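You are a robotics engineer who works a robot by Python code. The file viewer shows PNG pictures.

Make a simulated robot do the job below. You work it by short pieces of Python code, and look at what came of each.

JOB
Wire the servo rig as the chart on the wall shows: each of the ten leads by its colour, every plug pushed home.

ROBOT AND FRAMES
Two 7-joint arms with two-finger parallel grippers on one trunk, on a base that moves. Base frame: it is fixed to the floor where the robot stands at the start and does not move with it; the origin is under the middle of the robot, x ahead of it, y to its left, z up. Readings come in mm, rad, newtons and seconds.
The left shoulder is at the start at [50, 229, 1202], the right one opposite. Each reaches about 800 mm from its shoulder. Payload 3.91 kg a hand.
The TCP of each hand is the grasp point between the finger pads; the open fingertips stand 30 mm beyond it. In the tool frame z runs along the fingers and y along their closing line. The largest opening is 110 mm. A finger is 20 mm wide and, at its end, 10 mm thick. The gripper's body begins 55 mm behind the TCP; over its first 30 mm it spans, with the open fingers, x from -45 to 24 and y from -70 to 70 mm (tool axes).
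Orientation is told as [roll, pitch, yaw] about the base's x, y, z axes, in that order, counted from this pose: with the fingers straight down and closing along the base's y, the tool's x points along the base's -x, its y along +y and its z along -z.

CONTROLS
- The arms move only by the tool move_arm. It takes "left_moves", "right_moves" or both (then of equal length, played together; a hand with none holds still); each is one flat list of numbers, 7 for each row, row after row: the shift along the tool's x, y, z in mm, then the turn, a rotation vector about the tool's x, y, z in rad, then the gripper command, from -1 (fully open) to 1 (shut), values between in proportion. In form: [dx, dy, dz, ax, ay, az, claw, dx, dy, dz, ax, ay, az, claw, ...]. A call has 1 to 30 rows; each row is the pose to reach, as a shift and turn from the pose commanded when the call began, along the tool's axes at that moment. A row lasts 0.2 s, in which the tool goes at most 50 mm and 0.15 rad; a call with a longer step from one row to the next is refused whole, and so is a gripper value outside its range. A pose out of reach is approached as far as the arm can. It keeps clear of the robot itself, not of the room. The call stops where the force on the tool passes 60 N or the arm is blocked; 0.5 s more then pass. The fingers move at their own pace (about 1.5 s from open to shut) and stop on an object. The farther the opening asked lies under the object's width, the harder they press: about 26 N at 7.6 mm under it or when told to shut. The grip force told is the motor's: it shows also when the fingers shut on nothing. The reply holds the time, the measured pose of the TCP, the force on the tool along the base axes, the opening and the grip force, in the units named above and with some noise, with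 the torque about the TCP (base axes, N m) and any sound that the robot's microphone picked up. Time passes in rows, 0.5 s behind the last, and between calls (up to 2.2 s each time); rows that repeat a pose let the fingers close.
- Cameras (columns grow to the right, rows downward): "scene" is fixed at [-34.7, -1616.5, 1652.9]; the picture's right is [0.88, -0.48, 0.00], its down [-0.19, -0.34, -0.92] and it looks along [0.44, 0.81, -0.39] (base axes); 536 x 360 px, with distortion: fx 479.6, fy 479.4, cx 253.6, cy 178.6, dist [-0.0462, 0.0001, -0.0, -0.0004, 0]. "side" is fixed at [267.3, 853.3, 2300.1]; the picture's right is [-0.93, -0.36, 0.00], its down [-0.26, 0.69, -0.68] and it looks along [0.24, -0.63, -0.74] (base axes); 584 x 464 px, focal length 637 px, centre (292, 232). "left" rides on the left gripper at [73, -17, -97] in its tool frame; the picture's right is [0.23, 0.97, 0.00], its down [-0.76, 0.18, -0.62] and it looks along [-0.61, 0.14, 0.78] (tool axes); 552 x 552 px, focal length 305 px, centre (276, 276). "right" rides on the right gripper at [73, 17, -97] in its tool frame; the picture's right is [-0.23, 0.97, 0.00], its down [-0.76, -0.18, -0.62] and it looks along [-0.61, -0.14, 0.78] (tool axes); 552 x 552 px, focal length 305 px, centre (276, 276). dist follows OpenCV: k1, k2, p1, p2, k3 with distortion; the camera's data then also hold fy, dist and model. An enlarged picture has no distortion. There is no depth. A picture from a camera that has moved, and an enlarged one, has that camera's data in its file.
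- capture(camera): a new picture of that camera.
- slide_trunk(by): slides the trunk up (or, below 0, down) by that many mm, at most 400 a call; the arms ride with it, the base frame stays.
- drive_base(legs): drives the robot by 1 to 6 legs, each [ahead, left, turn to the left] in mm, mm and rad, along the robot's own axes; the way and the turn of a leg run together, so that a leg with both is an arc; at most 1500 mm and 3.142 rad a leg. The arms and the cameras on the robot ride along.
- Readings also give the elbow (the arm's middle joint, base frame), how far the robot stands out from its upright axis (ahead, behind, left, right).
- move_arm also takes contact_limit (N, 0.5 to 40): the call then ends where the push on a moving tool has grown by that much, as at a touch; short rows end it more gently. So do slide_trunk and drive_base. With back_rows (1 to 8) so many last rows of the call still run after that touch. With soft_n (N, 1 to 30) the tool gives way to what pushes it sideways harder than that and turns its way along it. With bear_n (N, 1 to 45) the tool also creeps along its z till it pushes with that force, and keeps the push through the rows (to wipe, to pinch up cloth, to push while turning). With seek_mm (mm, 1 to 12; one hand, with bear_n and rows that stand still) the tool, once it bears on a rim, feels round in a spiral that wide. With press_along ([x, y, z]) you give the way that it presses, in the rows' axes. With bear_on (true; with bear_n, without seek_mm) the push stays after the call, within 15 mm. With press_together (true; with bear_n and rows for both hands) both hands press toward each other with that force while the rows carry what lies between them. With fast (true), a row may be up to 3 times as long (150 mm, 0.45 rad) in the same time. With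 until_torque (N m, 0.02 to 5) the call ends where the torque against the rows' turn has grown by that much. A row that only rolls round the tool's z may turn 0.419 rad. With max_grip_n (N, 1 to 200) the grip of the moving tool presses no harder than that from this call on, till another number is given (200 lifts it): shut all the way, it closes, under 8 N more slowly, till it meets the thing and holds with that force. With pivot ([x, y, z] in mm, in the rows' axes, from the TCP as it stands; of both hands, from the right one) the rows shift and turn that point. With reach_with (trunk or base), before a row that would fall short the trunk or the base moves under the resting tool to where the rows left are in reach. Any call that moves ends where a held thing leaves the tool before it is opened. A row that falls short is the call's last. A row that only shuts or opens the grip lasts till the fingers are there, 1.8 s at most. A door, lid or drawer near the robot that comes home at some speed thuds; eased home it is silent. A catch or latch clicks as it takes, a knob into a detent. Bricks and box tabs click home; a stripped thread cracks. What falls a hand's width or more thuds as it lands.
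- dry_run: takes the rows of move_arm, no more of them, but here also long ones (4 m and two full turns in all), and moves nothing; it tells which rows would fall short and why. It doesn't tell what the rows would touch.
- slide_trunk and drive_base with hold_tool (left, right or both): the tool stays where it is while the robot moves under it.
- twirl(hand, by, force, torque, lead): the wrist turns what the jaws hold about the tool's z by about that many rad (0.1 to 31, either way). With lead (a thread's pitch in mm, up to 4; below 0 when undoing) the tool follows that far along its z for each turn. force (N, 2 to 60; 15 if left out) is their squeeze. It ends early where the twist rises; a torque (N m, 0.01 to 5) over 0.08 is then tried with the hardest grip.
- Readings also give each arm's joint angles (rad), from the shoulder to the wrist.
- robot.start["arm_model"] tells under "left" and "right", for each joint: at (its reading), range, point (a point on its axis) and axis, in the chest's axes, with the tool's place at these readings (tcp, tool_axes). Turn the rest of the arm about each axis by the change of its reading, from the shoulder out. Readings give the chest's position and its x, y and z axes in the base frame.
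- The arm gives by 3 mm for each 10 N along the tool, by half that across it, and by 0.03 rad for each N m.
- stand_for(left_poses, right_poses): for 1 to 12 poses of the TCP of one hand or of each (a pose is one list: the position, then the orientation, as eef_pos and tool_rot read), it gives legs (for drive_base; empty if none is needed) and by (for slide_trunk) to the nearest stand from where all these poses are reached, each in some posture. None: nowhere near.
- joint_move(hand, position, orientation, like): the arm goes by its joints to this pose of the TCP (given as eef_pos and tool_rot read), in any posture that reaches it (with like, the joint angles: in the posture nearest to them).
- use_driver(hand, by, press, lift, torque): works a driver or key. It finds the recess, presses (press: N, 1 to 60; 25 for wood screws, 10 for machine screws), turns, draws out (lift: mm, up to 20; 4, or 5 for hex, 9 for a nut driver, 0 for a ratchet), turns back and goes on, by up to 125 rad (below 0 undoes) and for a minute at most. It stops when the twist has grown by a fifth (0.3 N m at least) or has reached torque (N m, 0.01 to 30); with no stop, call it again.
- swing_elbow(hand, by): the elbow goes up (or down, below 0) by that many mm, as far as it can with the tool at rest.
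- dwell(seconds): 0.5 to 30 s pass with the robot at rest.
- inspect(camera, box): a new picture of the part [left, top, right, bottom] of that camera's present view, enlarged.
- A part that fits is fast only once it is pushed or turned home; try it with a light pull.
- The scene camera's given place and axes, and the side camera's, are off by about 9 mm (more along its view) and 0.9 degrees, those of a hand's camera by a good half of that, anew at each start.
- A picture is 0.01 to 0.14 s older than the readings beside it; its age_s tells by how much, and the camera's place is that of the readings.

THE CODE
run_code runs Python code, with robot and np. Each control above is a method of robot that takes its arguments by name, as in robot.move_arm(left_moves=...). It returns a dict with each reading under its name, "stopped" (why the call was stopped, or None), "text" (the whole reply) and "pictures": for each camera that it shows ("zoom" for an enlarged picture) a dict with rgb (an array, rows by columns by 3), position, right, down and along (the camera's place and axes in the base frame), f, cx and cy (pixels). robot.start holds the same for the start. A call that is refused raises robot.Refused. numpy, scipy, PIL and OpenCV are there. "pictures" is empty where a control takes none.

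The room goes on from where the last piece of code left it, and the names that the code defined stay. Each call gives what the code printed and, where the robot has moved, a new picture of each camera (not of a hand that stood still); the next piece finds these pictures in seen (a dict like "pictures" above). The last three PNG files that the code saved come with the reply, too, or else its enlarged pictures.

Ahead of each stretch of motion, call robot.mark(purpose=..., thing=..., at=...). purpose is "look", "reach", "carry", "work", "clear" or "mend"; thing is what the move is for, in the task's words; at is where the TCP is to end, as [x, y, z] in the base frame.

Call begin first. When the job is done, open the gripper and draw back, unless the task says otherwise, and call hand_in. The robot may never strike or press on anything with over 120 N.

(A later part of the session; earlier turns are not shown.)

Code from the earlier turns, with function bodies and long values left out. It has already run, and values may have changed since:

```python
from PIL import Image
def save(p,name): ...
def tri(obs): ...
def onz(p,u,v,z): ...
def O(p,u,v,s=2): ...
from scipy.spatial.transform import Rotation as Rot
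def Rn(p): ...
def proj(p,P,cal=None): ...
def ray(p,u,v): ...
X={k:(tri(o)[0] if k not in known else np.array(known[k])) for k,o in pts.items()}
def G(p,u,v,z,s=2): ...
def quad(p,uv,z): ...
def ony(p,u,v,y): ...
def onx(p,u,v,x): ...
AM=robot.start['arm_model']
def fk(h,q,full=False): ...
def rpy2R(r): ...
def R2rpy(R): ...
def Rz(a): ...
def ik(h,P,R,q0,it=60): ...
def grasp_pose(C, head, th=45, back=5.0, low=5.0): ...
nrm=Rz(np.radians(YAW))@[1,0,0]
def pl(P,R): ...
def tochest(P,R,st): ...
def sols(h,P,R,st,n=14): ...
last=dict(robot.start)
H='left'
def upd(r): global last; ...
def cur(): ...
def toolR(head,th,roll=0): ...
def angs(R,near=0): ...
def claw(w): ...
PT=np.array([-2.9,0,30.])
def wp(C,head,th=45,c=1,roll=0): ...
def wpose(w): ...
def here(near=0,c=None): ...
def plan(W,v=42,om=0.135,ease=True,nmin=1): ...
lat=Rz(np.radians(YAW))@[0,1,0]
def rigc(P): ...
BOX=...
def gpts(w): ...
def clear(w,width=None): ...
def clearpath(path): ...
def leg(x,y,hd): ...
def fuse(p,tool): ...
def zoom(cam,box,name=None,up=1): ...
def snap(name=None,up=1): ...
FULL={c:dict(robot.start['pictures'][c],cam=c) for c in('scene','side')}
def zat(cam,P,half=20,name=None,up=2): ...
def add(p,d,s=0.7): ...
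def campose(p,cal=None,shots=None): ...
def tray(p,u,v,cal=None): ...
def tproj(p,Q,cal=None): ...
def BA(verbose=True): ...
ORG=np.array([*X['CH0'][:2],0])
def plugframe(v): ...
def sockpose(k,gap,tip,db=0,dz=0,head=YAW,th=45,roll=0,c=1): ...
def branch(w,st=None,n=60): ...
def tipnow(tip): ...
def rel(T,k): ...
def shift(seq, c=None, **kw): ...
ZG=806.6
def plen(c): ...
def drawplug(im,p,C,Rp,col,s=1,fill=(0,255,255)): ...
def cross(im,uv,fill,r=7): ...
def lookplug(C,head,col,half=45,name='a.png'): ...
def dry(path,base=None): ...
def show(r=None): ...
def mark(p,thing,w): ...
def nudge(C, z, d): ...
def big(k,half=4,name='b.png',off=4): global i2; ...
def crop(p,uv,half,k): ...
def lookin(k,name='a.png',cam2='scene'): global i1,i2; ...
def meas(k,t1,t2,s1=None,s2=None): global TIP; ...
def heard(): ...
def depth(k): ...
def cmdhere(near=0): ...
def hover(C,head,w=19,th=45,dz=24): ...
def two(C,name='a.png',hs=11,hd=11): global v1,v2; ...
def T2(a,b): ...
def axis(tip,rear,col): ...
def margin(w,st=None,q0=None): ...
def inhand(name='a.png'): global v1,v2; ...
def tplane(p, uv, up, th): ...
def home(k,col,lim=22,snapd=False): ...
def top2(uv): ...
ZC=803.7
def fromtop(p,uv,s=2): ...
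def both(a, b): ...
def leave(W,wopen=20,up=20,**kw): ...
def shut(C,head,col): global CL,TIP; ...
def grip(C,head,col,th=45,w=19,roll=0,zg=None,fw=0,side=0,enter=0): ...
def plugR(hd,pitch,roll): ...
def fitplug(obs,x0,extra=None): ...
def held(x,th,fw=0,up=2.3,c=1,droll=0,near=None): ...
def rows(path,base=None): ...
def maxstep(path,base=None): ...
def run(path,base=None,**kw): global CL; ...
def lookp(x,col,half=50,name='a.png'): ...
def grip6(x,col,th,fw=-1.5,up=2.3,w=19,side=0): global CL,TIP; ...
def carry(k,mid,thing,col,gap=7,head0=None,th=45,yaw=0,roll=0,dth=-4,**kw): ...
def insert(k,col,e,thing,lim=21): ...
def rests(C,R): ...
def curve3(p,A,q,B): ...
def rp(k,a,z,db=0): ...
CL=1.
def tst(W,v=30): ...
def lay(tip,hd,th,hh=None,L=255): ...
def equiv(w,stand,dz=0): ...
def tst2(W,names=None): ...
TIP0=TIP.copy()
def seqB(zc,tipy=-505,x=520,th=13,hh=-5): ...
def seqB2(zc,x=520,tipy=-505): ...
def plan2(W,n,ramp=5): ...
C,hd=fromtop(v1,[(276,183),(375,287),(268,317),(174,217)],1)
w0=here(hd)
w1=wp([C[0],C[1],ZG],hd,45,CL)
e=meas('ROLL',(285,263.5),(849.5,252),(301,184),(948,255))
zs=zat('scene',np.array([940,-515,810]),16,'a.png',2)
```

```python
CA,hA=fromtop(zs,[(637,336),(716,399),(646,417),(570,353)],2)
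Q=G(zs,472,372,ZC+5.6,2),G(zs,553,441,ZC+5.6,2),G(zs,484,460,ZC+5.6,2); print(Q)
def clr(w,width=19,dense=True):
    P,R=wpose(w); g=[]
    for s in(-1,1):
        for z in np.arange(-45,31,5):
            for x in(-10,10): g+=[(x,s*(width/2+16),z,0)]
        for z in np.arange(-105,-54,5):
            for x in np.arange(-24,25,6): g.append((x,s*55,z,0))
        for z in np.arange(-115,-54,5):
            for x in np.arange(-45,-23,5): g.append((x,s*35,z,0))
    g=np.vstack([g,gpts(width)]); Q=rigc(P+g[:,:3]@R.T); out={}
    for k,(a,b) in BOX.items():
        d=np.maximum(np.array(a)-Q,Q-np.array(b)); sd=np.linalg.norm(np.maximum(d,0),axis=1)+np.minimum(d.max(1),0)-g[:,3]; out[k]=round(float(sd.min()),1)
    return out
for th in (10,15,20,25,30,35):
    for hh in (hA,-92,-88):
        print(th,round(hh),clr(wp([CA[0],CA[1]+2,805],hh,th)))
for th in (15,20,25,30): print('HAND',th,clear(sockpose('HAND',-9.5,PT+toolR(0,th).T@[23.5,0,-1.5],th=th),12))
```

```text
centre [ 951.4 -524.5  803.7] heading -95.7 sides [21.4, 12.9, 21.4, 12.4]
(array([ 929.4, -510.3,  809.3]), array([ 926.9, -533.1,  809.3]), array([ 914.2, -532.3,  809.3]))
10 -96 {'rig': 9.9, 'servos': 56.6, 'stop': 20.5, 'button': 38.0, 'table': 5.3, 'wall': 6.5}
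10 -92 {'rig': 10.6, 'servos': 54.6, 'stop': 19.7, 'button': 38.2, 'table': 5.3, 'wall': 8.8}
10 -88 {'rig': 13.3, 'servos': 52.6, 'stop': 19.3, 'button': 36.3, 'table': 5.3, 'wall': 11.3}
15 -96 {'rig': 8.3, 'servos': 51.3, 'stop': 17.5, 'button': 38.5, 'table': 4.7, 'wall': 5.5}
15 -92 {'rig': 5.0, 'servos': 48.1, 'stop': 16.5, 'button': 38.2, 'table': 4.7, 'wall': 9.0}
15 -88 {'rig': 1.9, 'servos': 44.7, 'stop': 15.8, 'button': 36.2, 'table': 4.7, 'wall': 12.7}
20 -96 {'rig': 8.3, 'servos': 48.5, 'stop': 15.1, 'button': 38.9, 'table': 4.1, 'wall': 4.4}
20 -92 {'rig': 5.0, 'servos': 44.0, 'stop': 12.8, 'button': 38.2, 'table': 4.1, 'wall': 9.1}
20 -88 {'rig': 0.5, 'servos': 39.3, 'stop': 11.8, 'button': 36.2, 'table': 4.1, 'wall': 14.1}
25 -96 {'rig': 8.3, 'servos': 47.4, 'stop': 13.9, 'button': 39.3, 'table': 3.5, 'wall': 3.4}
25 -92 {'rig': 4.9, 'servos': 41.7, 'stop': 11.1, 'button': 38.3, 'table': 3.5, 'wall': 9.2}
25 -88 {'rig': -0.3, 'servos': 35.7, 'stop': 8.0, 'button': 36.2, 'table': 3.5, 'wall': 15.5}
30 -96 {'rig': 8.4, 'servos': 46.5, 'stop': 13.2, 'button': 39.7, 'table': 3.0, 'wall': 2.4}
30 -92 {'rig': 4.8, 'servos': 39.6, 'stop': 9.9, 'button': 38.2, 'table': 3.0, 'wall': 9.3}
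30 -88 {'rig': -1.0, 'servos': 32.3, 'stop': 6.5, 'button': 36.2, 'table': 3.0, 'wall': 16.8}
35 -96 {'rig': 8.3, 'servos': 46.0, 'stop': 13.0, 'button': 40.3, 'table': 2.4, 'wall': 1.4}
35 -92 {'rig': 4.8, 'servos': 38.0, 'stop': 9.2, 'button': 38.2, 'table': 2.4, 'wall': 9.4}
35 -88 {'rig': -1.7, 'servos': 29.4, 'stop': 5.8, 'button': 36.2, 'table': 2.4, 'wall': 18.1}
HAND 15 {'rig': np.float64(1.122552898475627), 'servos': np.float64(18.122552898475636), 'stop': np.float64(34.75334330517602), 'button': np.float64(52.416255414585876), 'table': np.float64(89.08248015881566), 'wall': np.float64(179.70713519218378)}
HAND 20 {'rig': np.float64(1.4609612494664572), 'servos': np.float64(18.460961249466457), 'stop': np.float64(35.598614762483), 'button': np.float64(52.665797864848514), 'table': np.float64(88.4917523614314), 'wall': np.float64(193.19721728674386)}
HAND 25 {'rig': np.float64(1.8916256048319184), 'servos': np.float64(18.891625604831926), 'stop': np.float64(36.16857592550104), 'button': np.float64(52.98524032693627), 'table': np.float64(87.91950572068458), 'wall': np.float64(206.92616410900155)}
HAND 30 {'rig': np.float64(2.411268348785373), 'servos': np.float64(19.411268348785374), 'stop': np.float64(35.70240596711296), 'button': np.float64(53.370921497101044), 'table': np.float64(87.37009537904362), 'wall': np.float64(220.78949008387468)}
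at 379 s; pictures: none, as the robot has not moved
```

```python
print([k for k in last.keys() if 'chest' in k or 'trunk' in k], [last[k] for k in last.keys() if 'chest' in k or 'trunk' in k or 'stands' in k])
TIP20=PT+toolR(0,20).T@[23.5,0,-1.5]
def seqC(stand,dz,dzl,tx=540,ty=-550,hh=45,tl=-10,th3=38):
    A=[wp([735,-378,960],-10,35),wp([720,-330,1080],-40,25)]
    B=[wp([860,-500,1060],-80,22),wp([950,-524,940],-94,20),wp([951,-522,805],-94,20)]
    Cc=[wp([951,-522,1000],-94,25),wp([930,-500,1330],-90,35),wp([760,-560,1400],-40,20),wp([tx,ty,1320],hh,tl),wp([tx+45,ty+65,1230],hh,tl),wp([tx+80,ty+180,1080],hh-10,0),wp([700,-370,960],10,15),sockpose('HAND',8,TIP20,th=20),
        wp([700,-450,940],-20,25),wp([tx+30,ty+30,880],-90,30),wp([tx,ty+5,807],hh-170,th3),wp([tx+30,ty+30,880],-90,30),wp([680,-400,890],-25,33),sockpose('CH3',8,TIP0,th=th3)]
    return A+[equiv(w,stand,dz) for w in B]+[equiv(w,stand,dzl) for w in Cc]
for stand in [(172,-380,-75),(172,-400,-70),(175,-420,-75),(175,-340,-75)]:
    for dz in (-40,-70):
        print(stand,dz,tst2(seqC(stand,dz,24))[:170])
```

```text
['trunk travel left (down, up)', 'chest position', 'chest axes'] [[-478.0, 25.0], [600.0, 295.0, 489.0, 602.0], [168.4, -71.4, 1257.9], [[0.5006, -0.8657, -0.0003], [0.8657, 0.5006, -0.0003], [0.0004, -0.0001, 1.0]]]
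(172, -380, -75) -40 left hand would fall short: row 8, 9, 10, 11, 12, 16, 17, 18, 19 (row 8: joint 1, 6 at its end (1 is at the shoulder); short by 152.0 mm and 0.698 rad; another posture of
(172, -380, -75) -70 left hand would fall short: row 8, 9, 10, 11, 12, 16, 17, 18, 19 (row 8: joint 1, 6 at its end (1 is at the shoulder); short by 152.0 mm and 0.698 rad; another posture of
(172, -400, -70) -40 left hand would fall short: row 8, 9, 10, 11, 12, 13, 14, 16, 17, 18, 19 (row 8: joint 1, 6 at its end (1 is at the shoulder); short by 49.0 mm and 0.227 rad; another pos
(172, -400, -70) -70 left hand would fall short: row 8, 9, 10, 11, 12, 13, 14, 16, 17, 18, 19 (row 8: joint 1, 6 at its end (1 is at the shoulder); short by 49.0 mm and 0.227 rad; another pos
(175, -420, -75) -40 left hand would fall short: row 11, 12, 13, 16, 17, 18, 19 (row 11: joint 2, 4 at its end (1 is at the shoulder); short by 70.0 mm and 0.105 rad; another posture of the a
(175, -420, -75) -70 left hand would fall short: row 11, 12, 13, 16, 17, 18, 19 (row 11: joint 2, 4 at its end (1 is at the shoulder); short by 70.0 mm and 0.105 rad; another posture of the a
(175, -340, -75) -40 left hand would fall short: row 9, 10, 11, 12, 13, 14, 15, 16, 17, 18, 19 (row 9: joint 1, 6 at its end (1 is at the shoulder); short by 222.0 mm and 1.553 rad; another p
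(175, -340, -75) -70 left hand would fall short: row 9, 10, 11, 12, 13, 14, 15, 16, 17, 18, 19 (row 9: joint 1, 6 at its end (1 is at the shoulder); short by 222.0 mm and 1.553 rad; another p
at 379 s; pictures: scene, side
```

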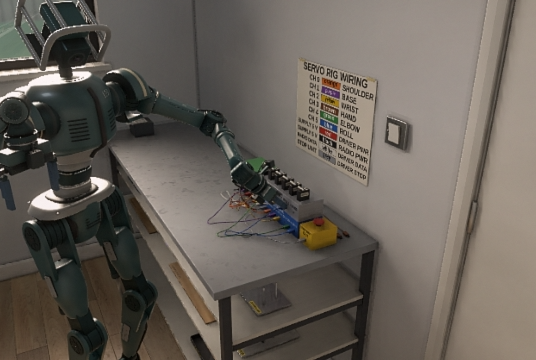

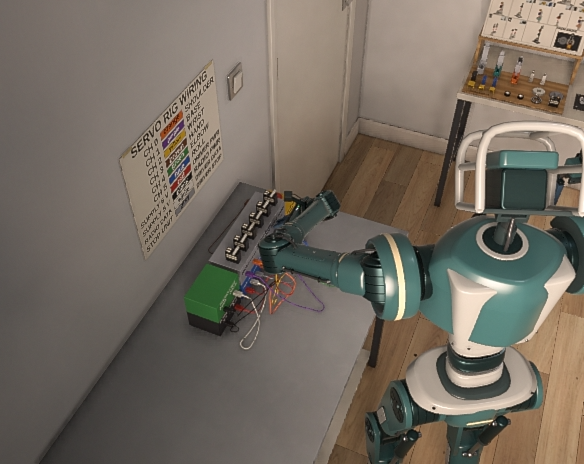

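```python
def stand():
    c=last['chest position']; return (c[0],c[1],np.degrees(last['robot x, y, heading'][2]),c[2])
RG=np.array(AM['left']['range'])
def newton(q,P,R,it=30):
    for _ in range(it):
        p,Rt,ax,pt=fk('left',q,True); e=np.r_[(P-p)/300,Rot.from_matrix(R@Rt.T).as_rotvec()]
        J=np.vstack([np.cross(ax,p-pt).T/300,ax.T])
        if np.linalg.norm(e)<2e-4: break
        dq=J.T@np.linalg.solve(J@J.T+1e-4*np.eye(6),e); q=q+dq*min(1,0.3/np.abs(dq).max())
    return q,np.linalg.norm(e),J,pt
def swivel(pt):
    S,E,W=pt[1],pt[3],pt[5]; u=(W-S)/np.linalg.norm(W-S); e=(E-S)-u*((E-S)@u); up=np.array([0,0,1.])-u*u[2]; up/=np.linalg.norm(up); l=np.cross(up,u)
    return np.degrees(np.arctan2(e@up,e@l))   # 0: elbow out to the left, 90: up
def manifold(w,st,q0):
    P,R=tochest(*wpose(w),st); q,e,J,pt=newton(np.array(q0,float),P,R,80)
    if e>2e-3: return None,q0
    out=[(swivel(pt),q.copy())]; qs=q.copy()
    for sg in(1,-1):
        q=qs.copy(); _,_,J,pt=newton(q,P,R,1); n0=None
        for i in range(28):
            n=np.linalg.svd(J)[2][-1]; n=n*sg if n0 is None else n*np.sign(n@n0); n0=n
            q,e,J,pt=newton(q+0.12*n,P,R,5); s=swivel(pt)
            if s<-100 or s>120: break
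            out.append((s,q.copy()))
    out.sort(key=lambda a:a[0]); return out,min(out,key=lambda a:abs(a[0]))[1]
def report(W,st,q0=None):
    q0=np.array(last['left_joint angles']) if q0 is None else q0; prev=None
    for w in W:
        if prev is not None:
            for s in np.linspace(0,1,7)[1:-1]:
                q1,e,_,_=newton(q0,*tochest(*wpose(prev+(w-prev)*s),st),20); q0=q1 if e<2e-3 else q0
        prev=w; M,q0=manifold(w,st,q0)
        if M is None: print(np.round(w[:6]).astype(int),'out of reach'); continue
        mg=[np.minimum(q-RG[:,0],RG[:,1]-q) for s,q in M]; ok=[s for (s,q),m in zip(M,mg) if m.min()>0]; b=int(np.argmax([m.min() for m in mg]))
        print(np.round(w[:6]).astype(int),'ok %s'%(('%.0f..%.0f'%(min(ok),max(ok))) if ok else 'none'),'best %.2f (j%d) at %.0f'%(mg[b].min(),mg[b].argmin()+1,M[b][0]),np.round(M[b][1],1))
    return q0
def seqL(tx=540,ty=-550,hh=45,tl=-10,th3=38):
    return [wp([951,-522,1000],-94,25),wp([930,-500,1330],-90,35),wp([760,-560,1400],-40,20),wp([tx,ty,1320],hh,tl),wp([tx+45,ty+65,1230],hh,tl),wp([tx+80,ty+180,1080],hh-10,0),wp([700,-370,960],10,15),sockpose('HAND',8,TIP20,th=20),
        wp([700,-450,940],-20,25),wp([tx+30,ty+30,880],-90,30),wp([tx,ty+5,807],hh-170,th3),wp([tx+30,ty+30,880],-90,30),wp([680,-400,890],-25,33),sockpose('CH3',8,TIP0,th=th3)]
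print(stand(),swivel(fk('left',np.array(last['left_joint angles']),True)[3]))
for st in [(172,-390,-75,1282),(172,-130,-70,1282)]:
    print(st); report(seqL(),st)
```

```text
(168.4, -71.4, np.float64(-60.04597692971028), 1257.9) -6.293501102513347
(172, -390, -75, 1282)
[ 951 -522 1000  -94   25    0] ok -32..108 best 0.91 (j2) at 21 [ 1.2  1.7 -1.6  1.  -0.9  1.1 -1.2]
[ 930 -500 1330  -90   35    0] ok -55..-54 best 0.01 (j6) at -54 [ 2.9  1.5 -1.9  0.9 -1.7  2.  -0.9]
[ 760 -560 1400  -40   20    0] ok none best -0.16 (j1) at -29 [ 3.1  1.3 -2.3  1.6 -1.5  2.2  0.7]
[ 540 -550 1320   45  -10    0] ok none best -0.03 (j7) at -22 [ 2.9  1.4 -2.   2.1 -0.8  2.   3. ]
[ 585 -485 1230   45  -10    0] ok none best -1.16 (j3) at 17 [ 4.1  0.7 -3.7  2.3 -0.7  1.5  2.2]
[ 620 -370 1080   35    0    0] ok none best -1.90 (j3) at 65 [ 3.5  0.3 -4.5  2.5 -0.9  0.6  1.5]
[ 700 -370  960   10   15    0] ok none best -1.73 (j3) at 95 [ 2.8  0.8 -4.3  2.4 -3.2  0.3  3.4]
[ 764 -429  889   -2   20    0] ok none best -1.46 (j3) at 77 [ 2.7  1.1 -4.   2.1 -2.7  0.5  2.7]
[ 700 -450  940  -20   25    0] ok none best -1.50 (j3) at 81 [ 2.7  0.9 -4.1  2.4 -3.1  0.7  2.9]
[ 570 -520  880  -90   30    0] ok none best -1.45 (j3) at 68 [ 2.7  1.3 -4.   2.4 -3.7  0.6  1.9]
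[ 540 -545  807 -125   38    0] ok none best -4.11 (j3) at 44 [ 5.6  1.4 -6.7  2.  -4.3 -0.1  1.9]
[ 570 -520  880  -90   30    0] ok none best -4.14 (j3) at 106 [ 5.   2.3 -6.7  2.4 -3.9  1.   2.6]
[ 680 -400  890  -25   33    0] ok none best -5.03 (j3) at 88 [ 6.   1.8 -7.6  2.4 -3.5  1.   2.8]
[ 768 -370  826   -2   38    0] ok none best -5.56 (j3) at 74 [ 6.7  1.7 -8.1  2.  -3.2  1.   2.8]
(172, -130, -70, 1282)
[ 951 -522 1000  -94   25    0] out of reach
[ 930 -500 1330  -90   35    0] out of reach
[ 760 -560 1400  -40   20    0] ok -68..44 best 0.28 (j3) at 30 [ 2.3  0.4 -2.3  0.4 -1.1  1.7  0.4]
[ 540 -550 1320   45  -10    0] ok -17..50 best 0.40 (j3) at 28 [ 2.4  0.5 -2.2  1.2 -0.8  1.6  2.5]
[ 585 -485 1230   45  -10    0] ok -27..34 best 0.38 (j7) at 16 [ 2.4  0.9 -2.1  1.6 -1.   1.5  2.6]
[ 620 -370 1080   35    0    0] ok -24..16 best 0.45 (j4) at 6 [ 2.   1.3 -2.   2.1 -1.5  1.5  2.6]
[ 700 -370  960   10   15    0] ok -40..27 best 0.61 (j4) at 12 [ 1.5  1.3 -1.9  1.9 -1.9  1.4  2.1]
[ 764 -429  889   -2   20    0] ok -49..41 best 0.77 (j5) at 12 [ 1.2  1.1 -1.7  1.5 -2.1  1.2  1.8]
[ 700 -450  940  -20   25    0] ok -48..35 best 0.67 (j3) at 13 [ 1.5  1.1 -1.9  1.8 -2.2  1.2  1.8]
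[ 570 -520  880  -90   30    0] ok -85..42 best 0.52 (j5) at 9 [ 1.2  1.  -1.7  1.8 -2.3  0.7  0.8]
[ 540 -545  807 -125   38    0] ok -95..50 best 1.15 (j4) at -0 [ 0.8  0.8 -1.4  1.4 -1.6  0.5 -0.7]
[ 570 -520  880  -90   30    0] ok -83..41 best 0.52 (j5) at 7 [ 1.1  1.  -1.7  1.8 -2.3  0.7  0.8]
[ 680 -400  890  -25   33    0] ok -22..37 best 0.31 (j5) at 24 [ 1.5  1.1 -2.2  2.  -2.6  1.2  2.1]
[ 768 -370  826   -2   38    0] ok -8..45 best 0.34 (j5) at 31 [ 1.3  1.  -2.1  1.6 -2.5  1.2  2.4]
at 379 s; pictures: none, as the robot has not moved
```

```python
print([l for l in robot.start['text'].split('\n') if 'stands' in l or 'axis' in l][:3])
zl=zoom('scene',[0,150,260,360],'a.png',2); zr=zoom('side',[340,250,584,464],'b.png',1.6)
print(onx(FULL['scene'],397,132,1015.), tri([(FULL['scene'],396,132),(FULL['side'],236,81)]))
print(ORG,[ (ORG+a*nrm+b*lat).round(0) for a,b in[(-370,-335),(-370,0),(-370,200),(233,-335),(233,-250)]])
for st in [(172,-390,-75,1258),(175,-440,-77,1258),(172,-390,-75,1218),(172,-390,-75,1188),(172,-440,-75,1218)]:
    print(st); report([wp([800,-470,1060],-70,20),wp([951,-522,805],-94,20)],st)
```

```text
['stands out: [411.0, 295.0, 334.0, 602.0]']
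[1015.  -641.2 1196.8] (array([1018.5, -634.3, 1194.5]), [0.4, 0.4])
[ 801.2 -272.8    0. ] [array([ 418., -592.,    0.]), array([ 432., -257.,    0.]), array([440., -57.,   0.]), array([1020., -617.,    0.]), array([1024., -532.,    0.])]
(172, -390, -75, 1258)
[ 800 -470 1060  -70   20    0] ok -52..82 best 0.36 (j2) at -4 [ 1.6  2.2 -1.6  2.  -1.5  1.3 -0.2]
[ 951 -522  805  -94   20    0] ok -32..84 best 0.35 (j4) at -32 [ 0.3  1.   0.1  0.4 -1.8  1.2 -1.5]
(175, -440, -77, 1258)
[ 800 -470 1060  -70   20    0] ok -51..87 best 0.16 (j2) at -10 [ 1.7  2.4 -1.6  2.  -1.5  1.4 -0.3]
[ 951 -522  805  -94   20    0] ok none best -0.17 (j1) at -33 [ 3.1  2.1 -2.7  0.5 -1.9  1.3 -1.5]
(172, -390, -75, 1218)
[ 800 -470 1060  -70   20    0] ok -46..67 best 0.39 (j2) at -19 [ 1.9  2.2 -1.5  2.  -1.6  1.6 -0.1]
[ 951 -522  805  -94   20    0] ok -27..66 best 0.61 (j4) at -27 [ 0.1  1.1  0.2  0.6 -1.8  1.3 -1.3]
(172, -390, -75, 1188)
[ 800 -470 1060  -70   20    0] ok -46..57 best 0.41 (j2) at -17 [ 1.8  2.2 -1.4  1.9 -1.5  1.6 -0.1]
[ 951 -522  805  -94   20    0] ok -31..53 best 0.72 (j4) at -15 [ 0.   1.2  0.1  0.8 -1.6  1.2 -1.2]
(172, -440, -75, 1218)
[ 800 -470 1060  -70   20    0] ok -45..57 best 0.27 (j2) at -28 [ 2.   2.3 -1.5  2.  -1.6  1.7 -0.3]
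[ 951 -522  805  -94   20    0] ok 14..66 best 0.66 (j4) at 14 [-0.2  1.3 -0.2  0.7 -1.1  1.1 -1.4]
at 379 s; pictures: a.png, b.png
```

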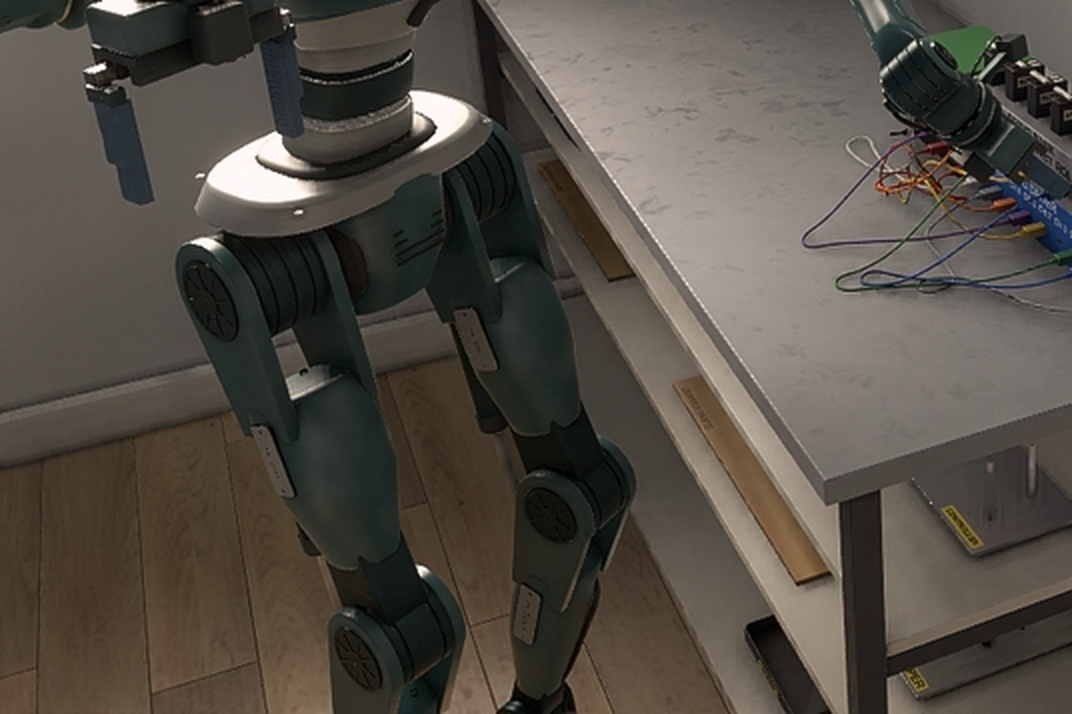

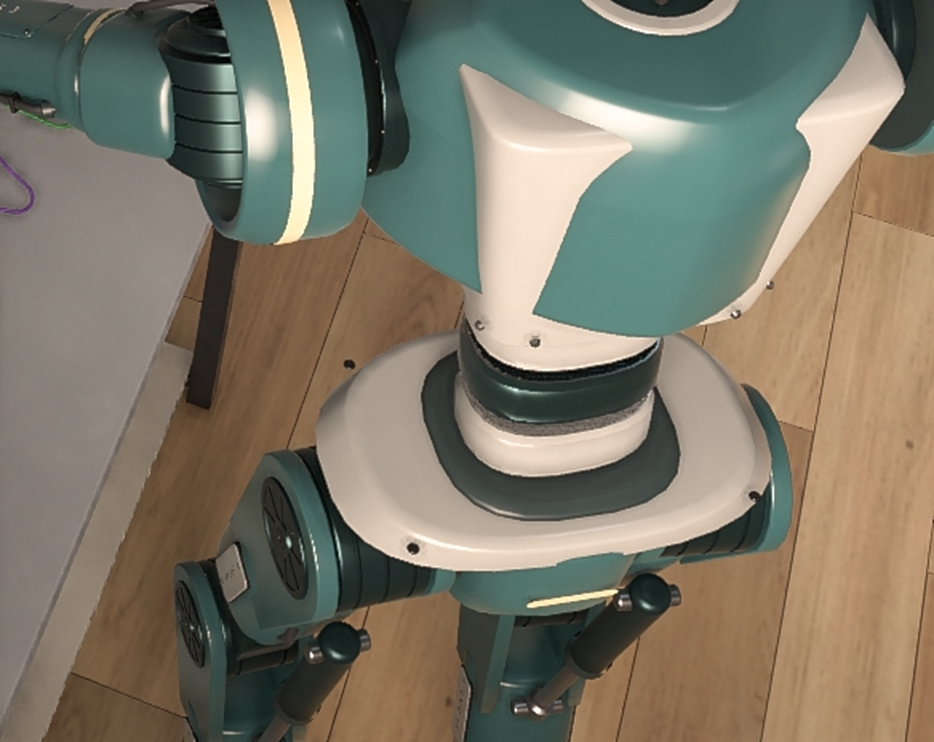

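```python
p=snap(); P,R=cur()
for uv in [(33,311),(521,383)]:
    d=R.T@(np.array(p['along'])+np.array(p['right'])*(uv[0]-276)/305+np.array(p['down'])*(uv[1]-276)/305); c=R.T@(np.array(p['position'])-P)
    print((c+d*(-55-c[2])/d[2]).round(1))
print(X['bankBRt'],rigc(X['bankBRt']),X['stopBRt'],rigc(X['stopBRt']),X['tabBR'],rigc(X['tabBR']))
SC=(178,-400,-76); S0=stand()[:3]
o=claw(22)
wT=wp([800,-490,1050],-65,20,o)
path,base=leave([wp([745,-395,955],-15,38,o),wp([760,-450,1030],-45,27,o),wT],v=38,om=0.14,up=20,wopen=22)
dry(path,base)
Wd=[wp([745,-395,955],-15,38,o),wT]+[equiv(wT,np.array(S0)+(np.array(SC)-S0)*s) for s in(0.25,0.5,0.75,1)]+[equiv(w,SC) for w in [wp([900,-535,1010],-88,20),wp([953,-530,940],-94,20),wp([954,-523,805],-94,20)]]
print(tst2(Wd))
report([wT,wp([900,-535,1010],-88,20),wp([953,-530,940],-94,20),wp([954,-523,805],-94,20),wp([950,-535,950],-94,22),wp([915,-590,1100],-70,30),wp([905,-600,1335],-40,45),wp([760,-740,1335],-20,30),wp([560,-815,1335],35,-5)],(*SC,1258));
```

```text
[ 22.4 -52.5 -55. ]
[ 22.8  55.3 -55. ]
[ 893.1 -463.3  928. ] [  99.8 -186.6  928. ] [ 890.1 -547.5  862.8] [ 100.3 -270.8  862.8] [1021.4 -612.4  798.2] [ 234.1 -330.2  798.2]
13 rows {'rig': (2.6, 1), 'servos': (19.6, 1), 'stop': (72.3, 1), 'button': (94.7, 1), 'table': (88.6, 1), 'wall': (171.9, 12)} 
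 every row is in reach
every row is in reach
[ 800 -490 1050  -65   20    0] ok -50..84 best 0.34 (j2) at -1 [ 1.6  2.2 -1.6  2.  -1.6  1.2 -0. ]
[ 900 -535 1010  -88   20    0] ok -48..88 best 0.70 (j2) at 11 [ 1.4  1.9 -1.6  1.4 -1.2  1.1 -0.8]
[ 953 -530  940  -94   20    0] ok 14..67 best 0.92 (j4) at 34 [ 0.3  1.6 -0.9  1.  -0.8  1.  -1.3]
[ 954 -523  805  -94   20    0] ok none best -0.37 (j1) at -33 [ 3.3  2.1 -2.9  0.5 -1.9  1.2 -1.4]
[ 950 -535  950  -94   22    0] ok -32..49 best 0.91 (j2) at 27 [ 1.   1.7 -1.5  1.  -0.9  1.  -1.2]
[ 915 -590 1100  -70   30    0] ok -45..55 best 0.72 (j2) at -8 [ 1.7  1.8 -1.6  1.5 -1.5  1.2 -0.3]
[ 905 -600 1335  -40   45    0] ok -43..43 best 0.61 (j2) at -10 [ 0.8  2.  -0.3  1.6 -1.6  1.3  0.5]
[ 760 -740 1335  -20   30    0] ok -11..46 best 0.34 (j2) at 16 [-0.3  2.2  0.7  1.5 -1.5  1.7  1.2]
[ 560 -815 1335   35   -5    0] ok -3..26 best 0.09 (j2) at 9 [-0.8  2.5  1.3  1.2 -1.   1.9  2.5]
at 379 s; pictures: scene, side
```

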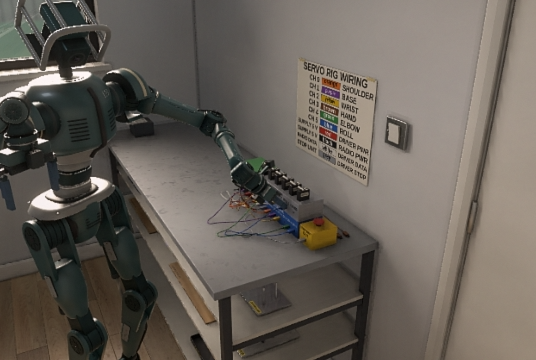

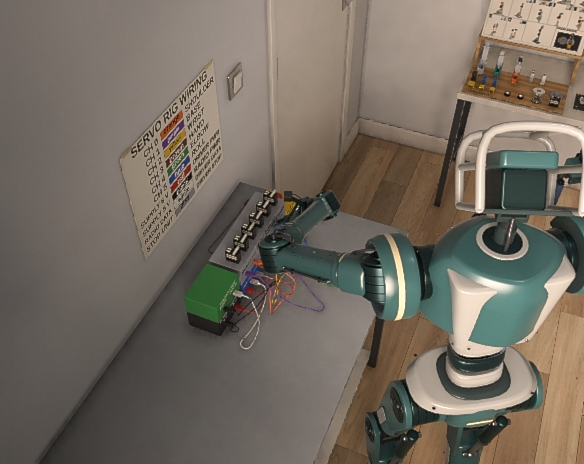

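```python
def toworld(w,s_from,s_to):  # a hand pose at stand s_from, ridden along to stand s_to
    w=np.array(w,float); dh=s_to[2]-s_from[2]; w[:3]=np.array([s_to[0],s_to[1],0])+Rz(np.radians(dh))@(w[:3]-[s_from[0],s_from[1],0]); w[3]+=dh; return w
def seqBr(SC,S2,tx=520,ty=-545,hh=45,tl=-5,zh=1335,th3=42):
    A=[wp([745,-395,955],-15,38,o),wT]
    Td=wp([tx,ty,zh],hh,tl); Pd=toworld(Td,S2,SC)
    B=[wT,wp([900,-535,1010],-88,20),wp([953,-530,940],-94,20),wp([954,-523,805],-94,20),wp([950,-535,950],-94,22),wp([915,-590,1100],-70,30),wp([905,-600,zh],-45,40),wp([(905+Pd[0])/2+30,(Pd[1]-600)/2-40,zh],-15,20),Pd]
    Cc=[wp([tx+45,ty+65,1230],hh,tl),wp([tx+80,ty+180,1080],hh-10,0),wp([700,-370,960],10,15),sockpose('HAND',8,TIP20,th=20),
        wp([tx+50,ty+30,880],-80,30),wp([tx,ty+5,807],hh-170,th3),wp([tx+50,ty+30,880],-80,30),wp([680,-400,890],-25,33),sockpose('CH3',8,TIP0,th=th3)]
    return A+[equiv(w,SC) for w in B]+[equiv(w,S2) for w in Cc],Pd
for SC in [(178,-400,-76),(176,-370,-72),(178,-370,-78)]:
    for S2 in [(172,-130,-70),(172,-100,-68),(174,-150,-76)]:
        W,Pd=seqBr(SC,S2)
        try: print(SC,S2,Pd[:4].round(0),tst2(W)[:130])
        except Exception as e: print(SC,S2,str(e)[:100])
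```

```text
(178, -400, -76) (172, -130, -70) [ 481. -849. 1335.   39.] every row is in reach
(178, -400, -76) (172, -100, -68) [ 461. -889. 1335.   37.] every row is in reach
(178, -400, -76) (174, -150, -76) [ 524. -795. 1335.   45.] every row is in reach
(176, -370, -72) (172, -130, -70) [ 509. -797. 1335.   43.] every row is in reach
(176, -370, -72) (172, -100, -68) [ 492. -838. 1335.   41.] every row is in reach
(176, -370, -72) (174, -150, -76) [ 549. -740. 1335.   49.] every row is in reach
(178, -370, -78) (172, -130, -70) [ 465. -829. 1335.   37.] every row is in reach
(178, -370, -78) (172, -100, -68) [ 443. -869. 1335.   35.] every row is in reach
(178, -370, -78) (174, -150, -76) [ 510. -777. 1335.   43.] every row is in reach
at 379 s; pictures: scene, side
```

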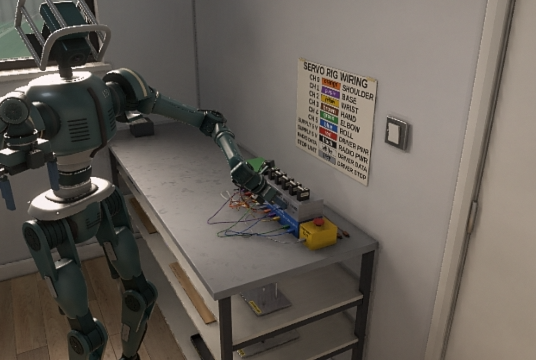

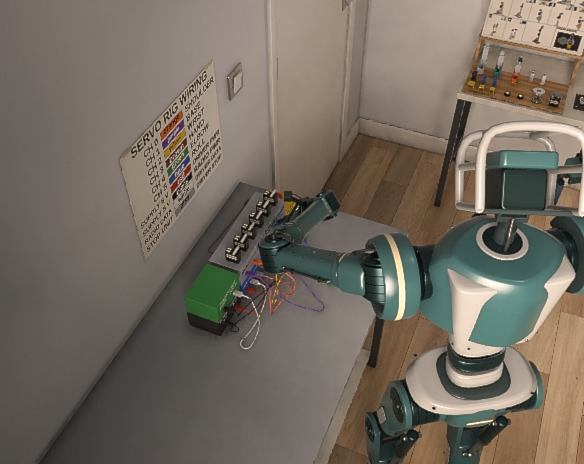

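```python
SC=(178,-385,-74); S2=(172,-130,-70)
path,base=leave([wp([745,-395,955],-15,38,o),wp([760,-450,1030],-45,27,o),wT],v=38,om=0.14,up=20,wopen=22)
if dry(path,base):
    mark('reach','brown plug',wp([954,-523,805],-94,20)); r=run(path,base)
    if not r['stopped']:
        r=upd(robot.drive_base(legs=[leg(*SC)],hold_tool='left')); show(); print(r['stopped'],stand())
zat('scene',X['ROLL']-20*nrm,22,'a.png',1.3);
```

```text
13 rows {'rig': (2.6, 1), 'servos': (19.6, 1), 'stop': (72.3, 1), 'button': (94.7, 1), 'table': (88.6, 1), 'wall': (171.9, 12)} 
 every row is in reach
t 382.2 | pt [ 798.  -493.4 1047.6] ang [-65.3  19.7   0.2] F [0.8, 0.8, 0.3] w 21.6 q [1.41, 0.6, -1.2, 0.87, -1.9, 1.36, 0.14] elb [663.0, -150.0, 1223.0]
t 389.0 | pt [ 799.2 -486.5 1048.7] ang [-65.   19.9   0.2] F [-0.3, -0.2, 0.2] w 21.6 q [1.18, 2.13, -1.38, 2.01, -1.46, 1.0, 0.03] elb [633.0, -157.0, 1321.0]
None (176.7, -383.8, np.float64(-73.62507667431078), 1259.5)
at 389 s; pictures: scene, right, left, side, a.png
```

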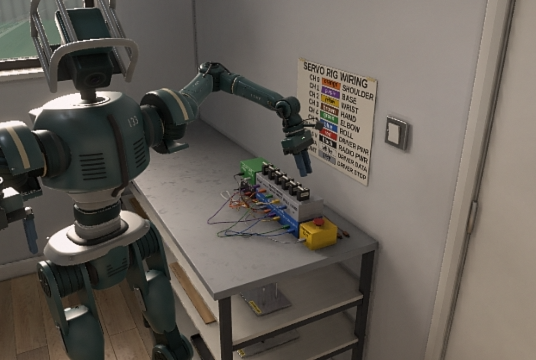

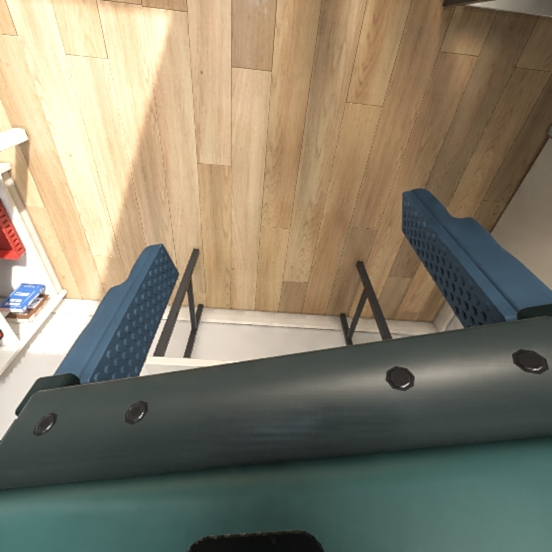

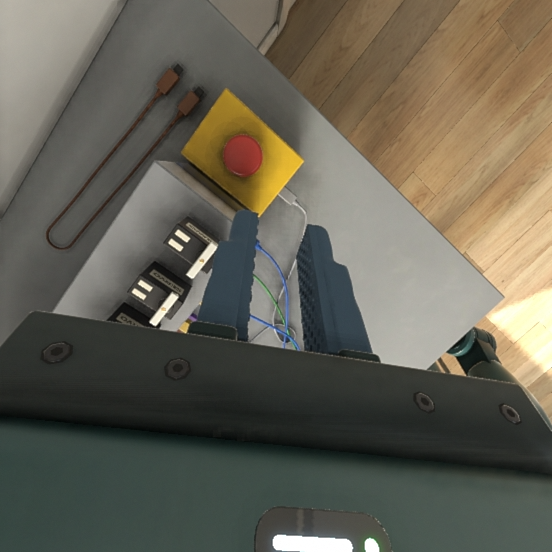

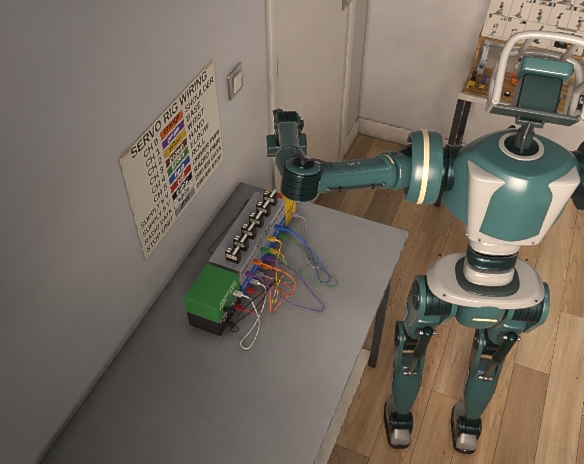

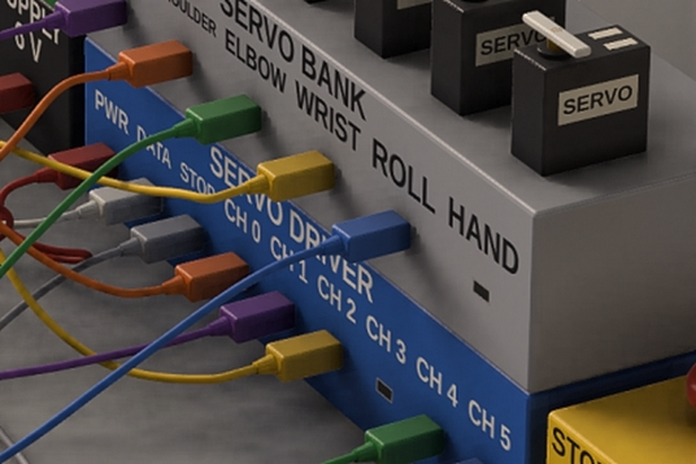

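```python
z=zat(H,np.array([937,-522,808]),35); im=Image.fromarray(z['rgb']); drawplug(im,z,CA,Rz(np.radians(hA)),'brn'); im.resize((1104,1104),Image.LANCZOS).save('a.png')
z2=zat(H,np.array([900,-500,870]),90); im=Image.fromarray(z2['rgb'])
for k in['bankBRt','stopBRt']: cross(im,proj(z2,X[k]),(255,0,255))
im.resize((1104,1104),Image.LANCZOS).save('b.png')
w0=here(-60); wh=wp([954,-526,872],-94.5,20,o)
path=plan([w0,wp([900,-535,1005],-86,20,o),wp([949,-532,935],-94,20,o),wh],v=30,om=0.12); dry(path); print(clr(wh,22))
dry(np.vstack([path,plan([wh,wp([954,-523,804],-94.5,20,o)],v=12)]))
```

```text
11 rows {'rig': (18.4, 10), 'servos': (54.9, 10), 'stop': (42.6, 10), 'button': (71.2, 10), 'table': (71.1, 10), 'wall': (3.2, 10)} 
 every row is in reach
{'rig': 18.4, 'servos': 54.6, 'stop': 36.6, 'button': 68.8, 'table': 71.1, 'wall': 3.2}
19 rows {'rig': (10.0, 18), 'servos': (49.2, 18), 'stop': (14.9, 18), 'button': (41.3, 18), 'table': (3.1, 18), 'wall': (3.2, 10)} 
 every row is in reach
at 389 s; pictures: scene, side, a.png, b.png
```

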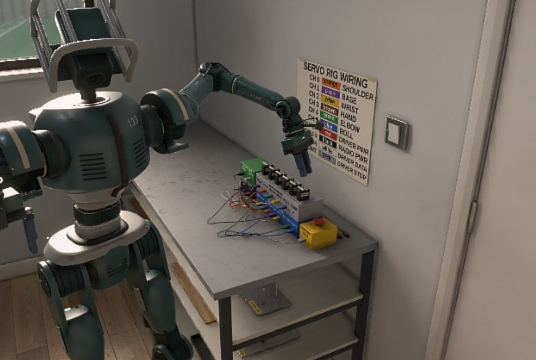

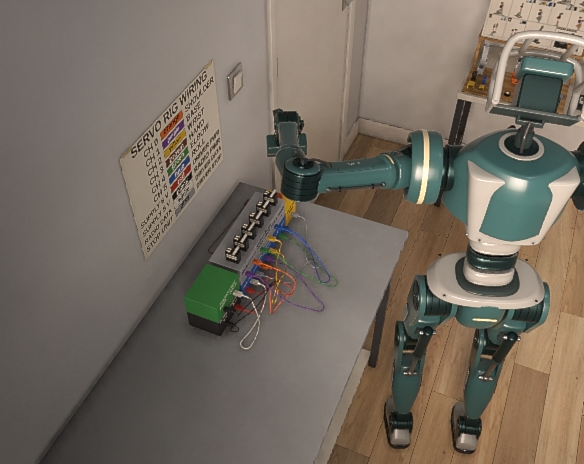

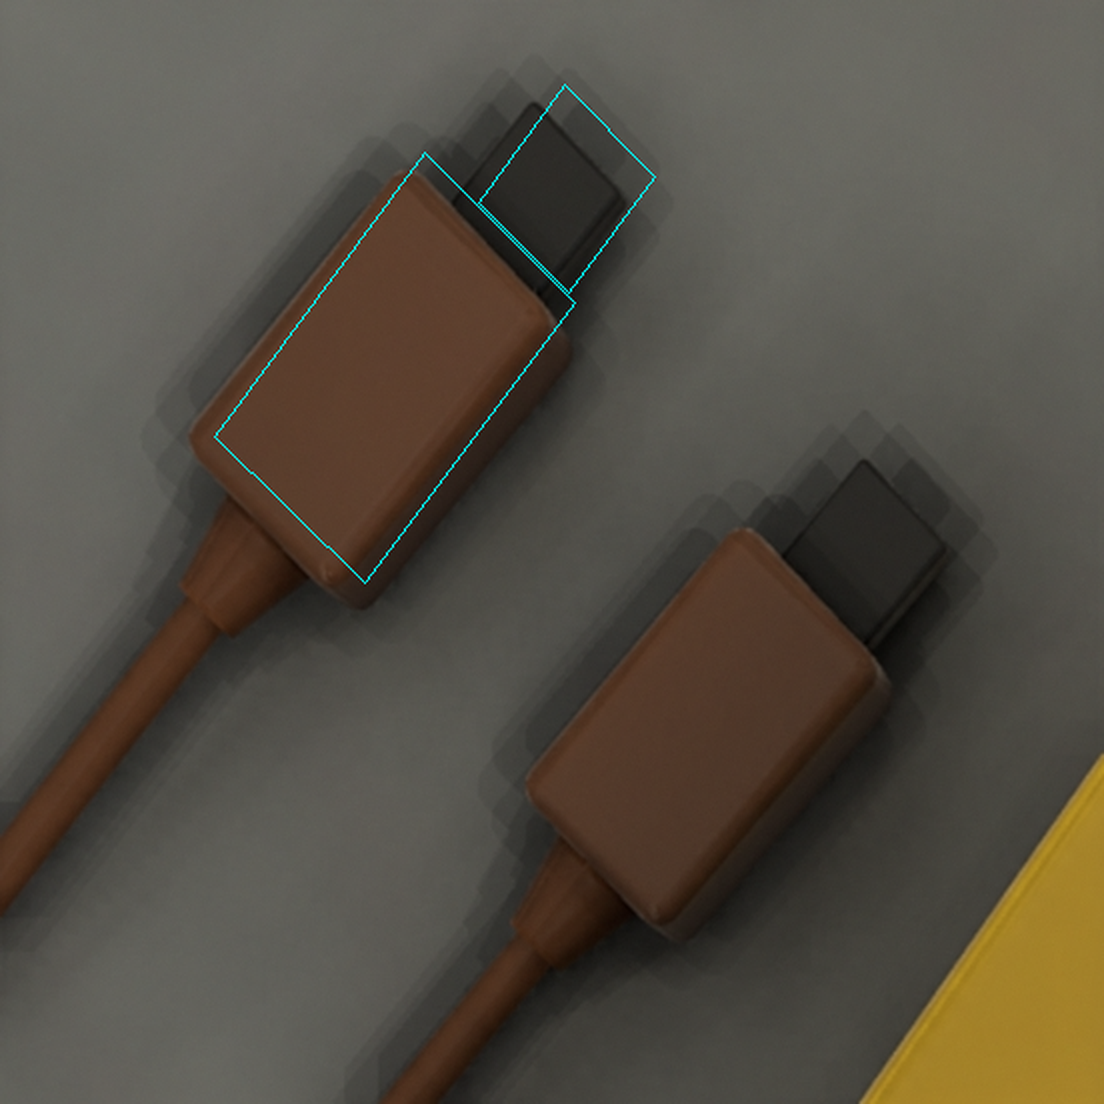

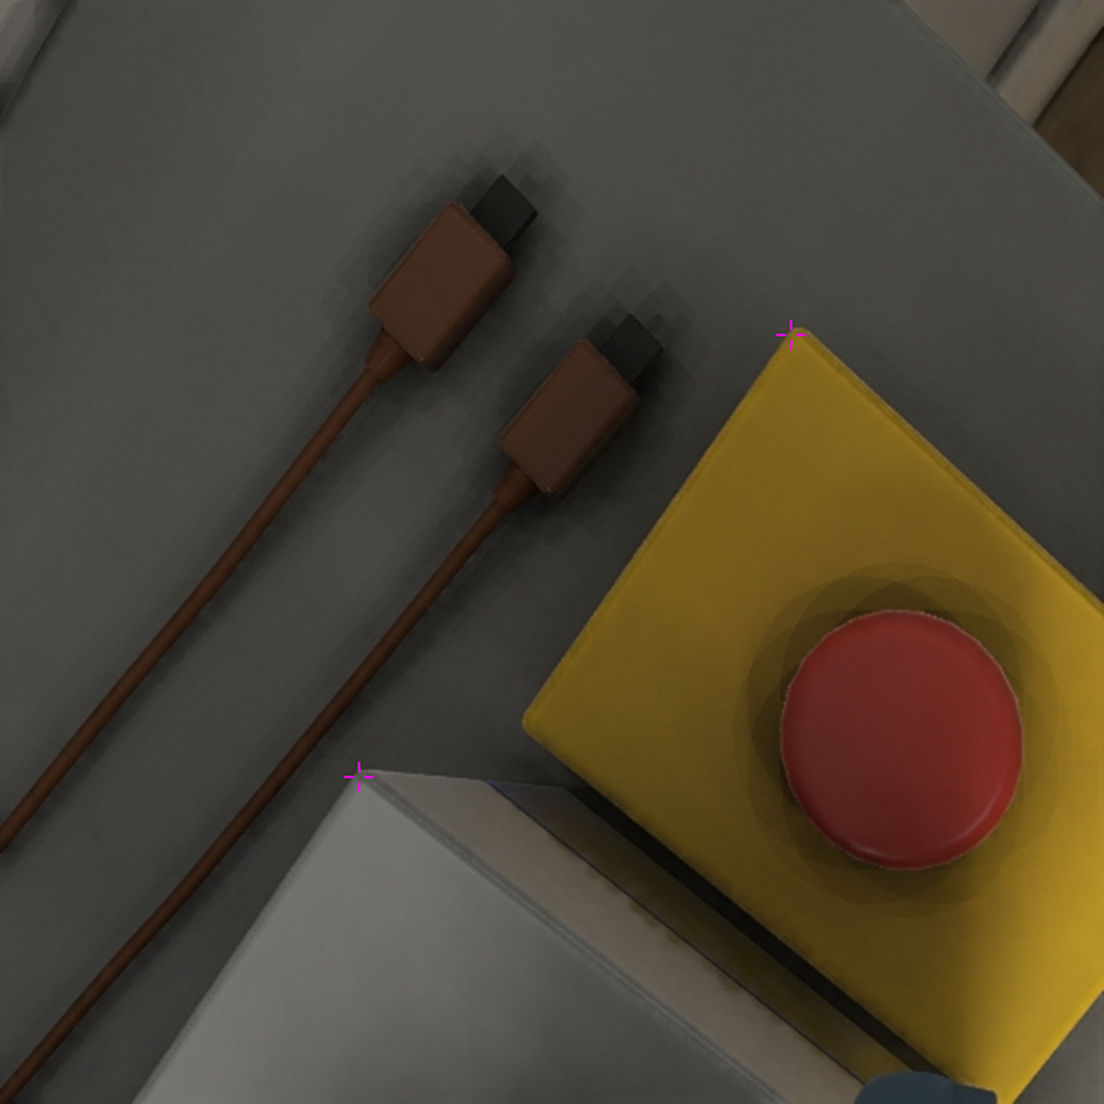

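```python
CA=nudge(CA,z,np.array([-13,7])); hA=-96; print(CA)
wh=wp([952.5,-525,868],-95,20,o)
path=plan([w0,wp([900,-535,1005],-86,20,o),wp([948,-531,935],-94,20,o),wh],v=28,om=0.12)
if dry(path):
    mark('reach','brown plug',wp([953,-521,804],-95,20)); run(path)
    z=lookplug(CA,hA,'brn'); zd=zat('side',np.array([955,-470,960]),50,'b.png',1.8); zs=zat('scene',np.array([950,-490,920]),45,'c.png',1.8)
```

```text
[ 952.3 -522.8  803.7]
12 rows {'rig': (14.3, 11), 'servos': (53.1, 11), 'stop': (40.6, 11), 'button': (69.4, 11), 'table': (67.1, 11), 'wall': (4.1, 11)} 
 every row is in reach
t 391.8 | pt [ 951.4 -524.6  867.4] ang [-95.   19.9  -0.1] F [-0.2, 0.3, 0.4] w 21.6 q [0.93, 1.4, -1.59, 0.73, -0.72, 0.96, -1.36] elb [716.0, -339.0, 1212.0]
at 392 s; pictures: scene, left, side, a.png, b.png, c.png
```

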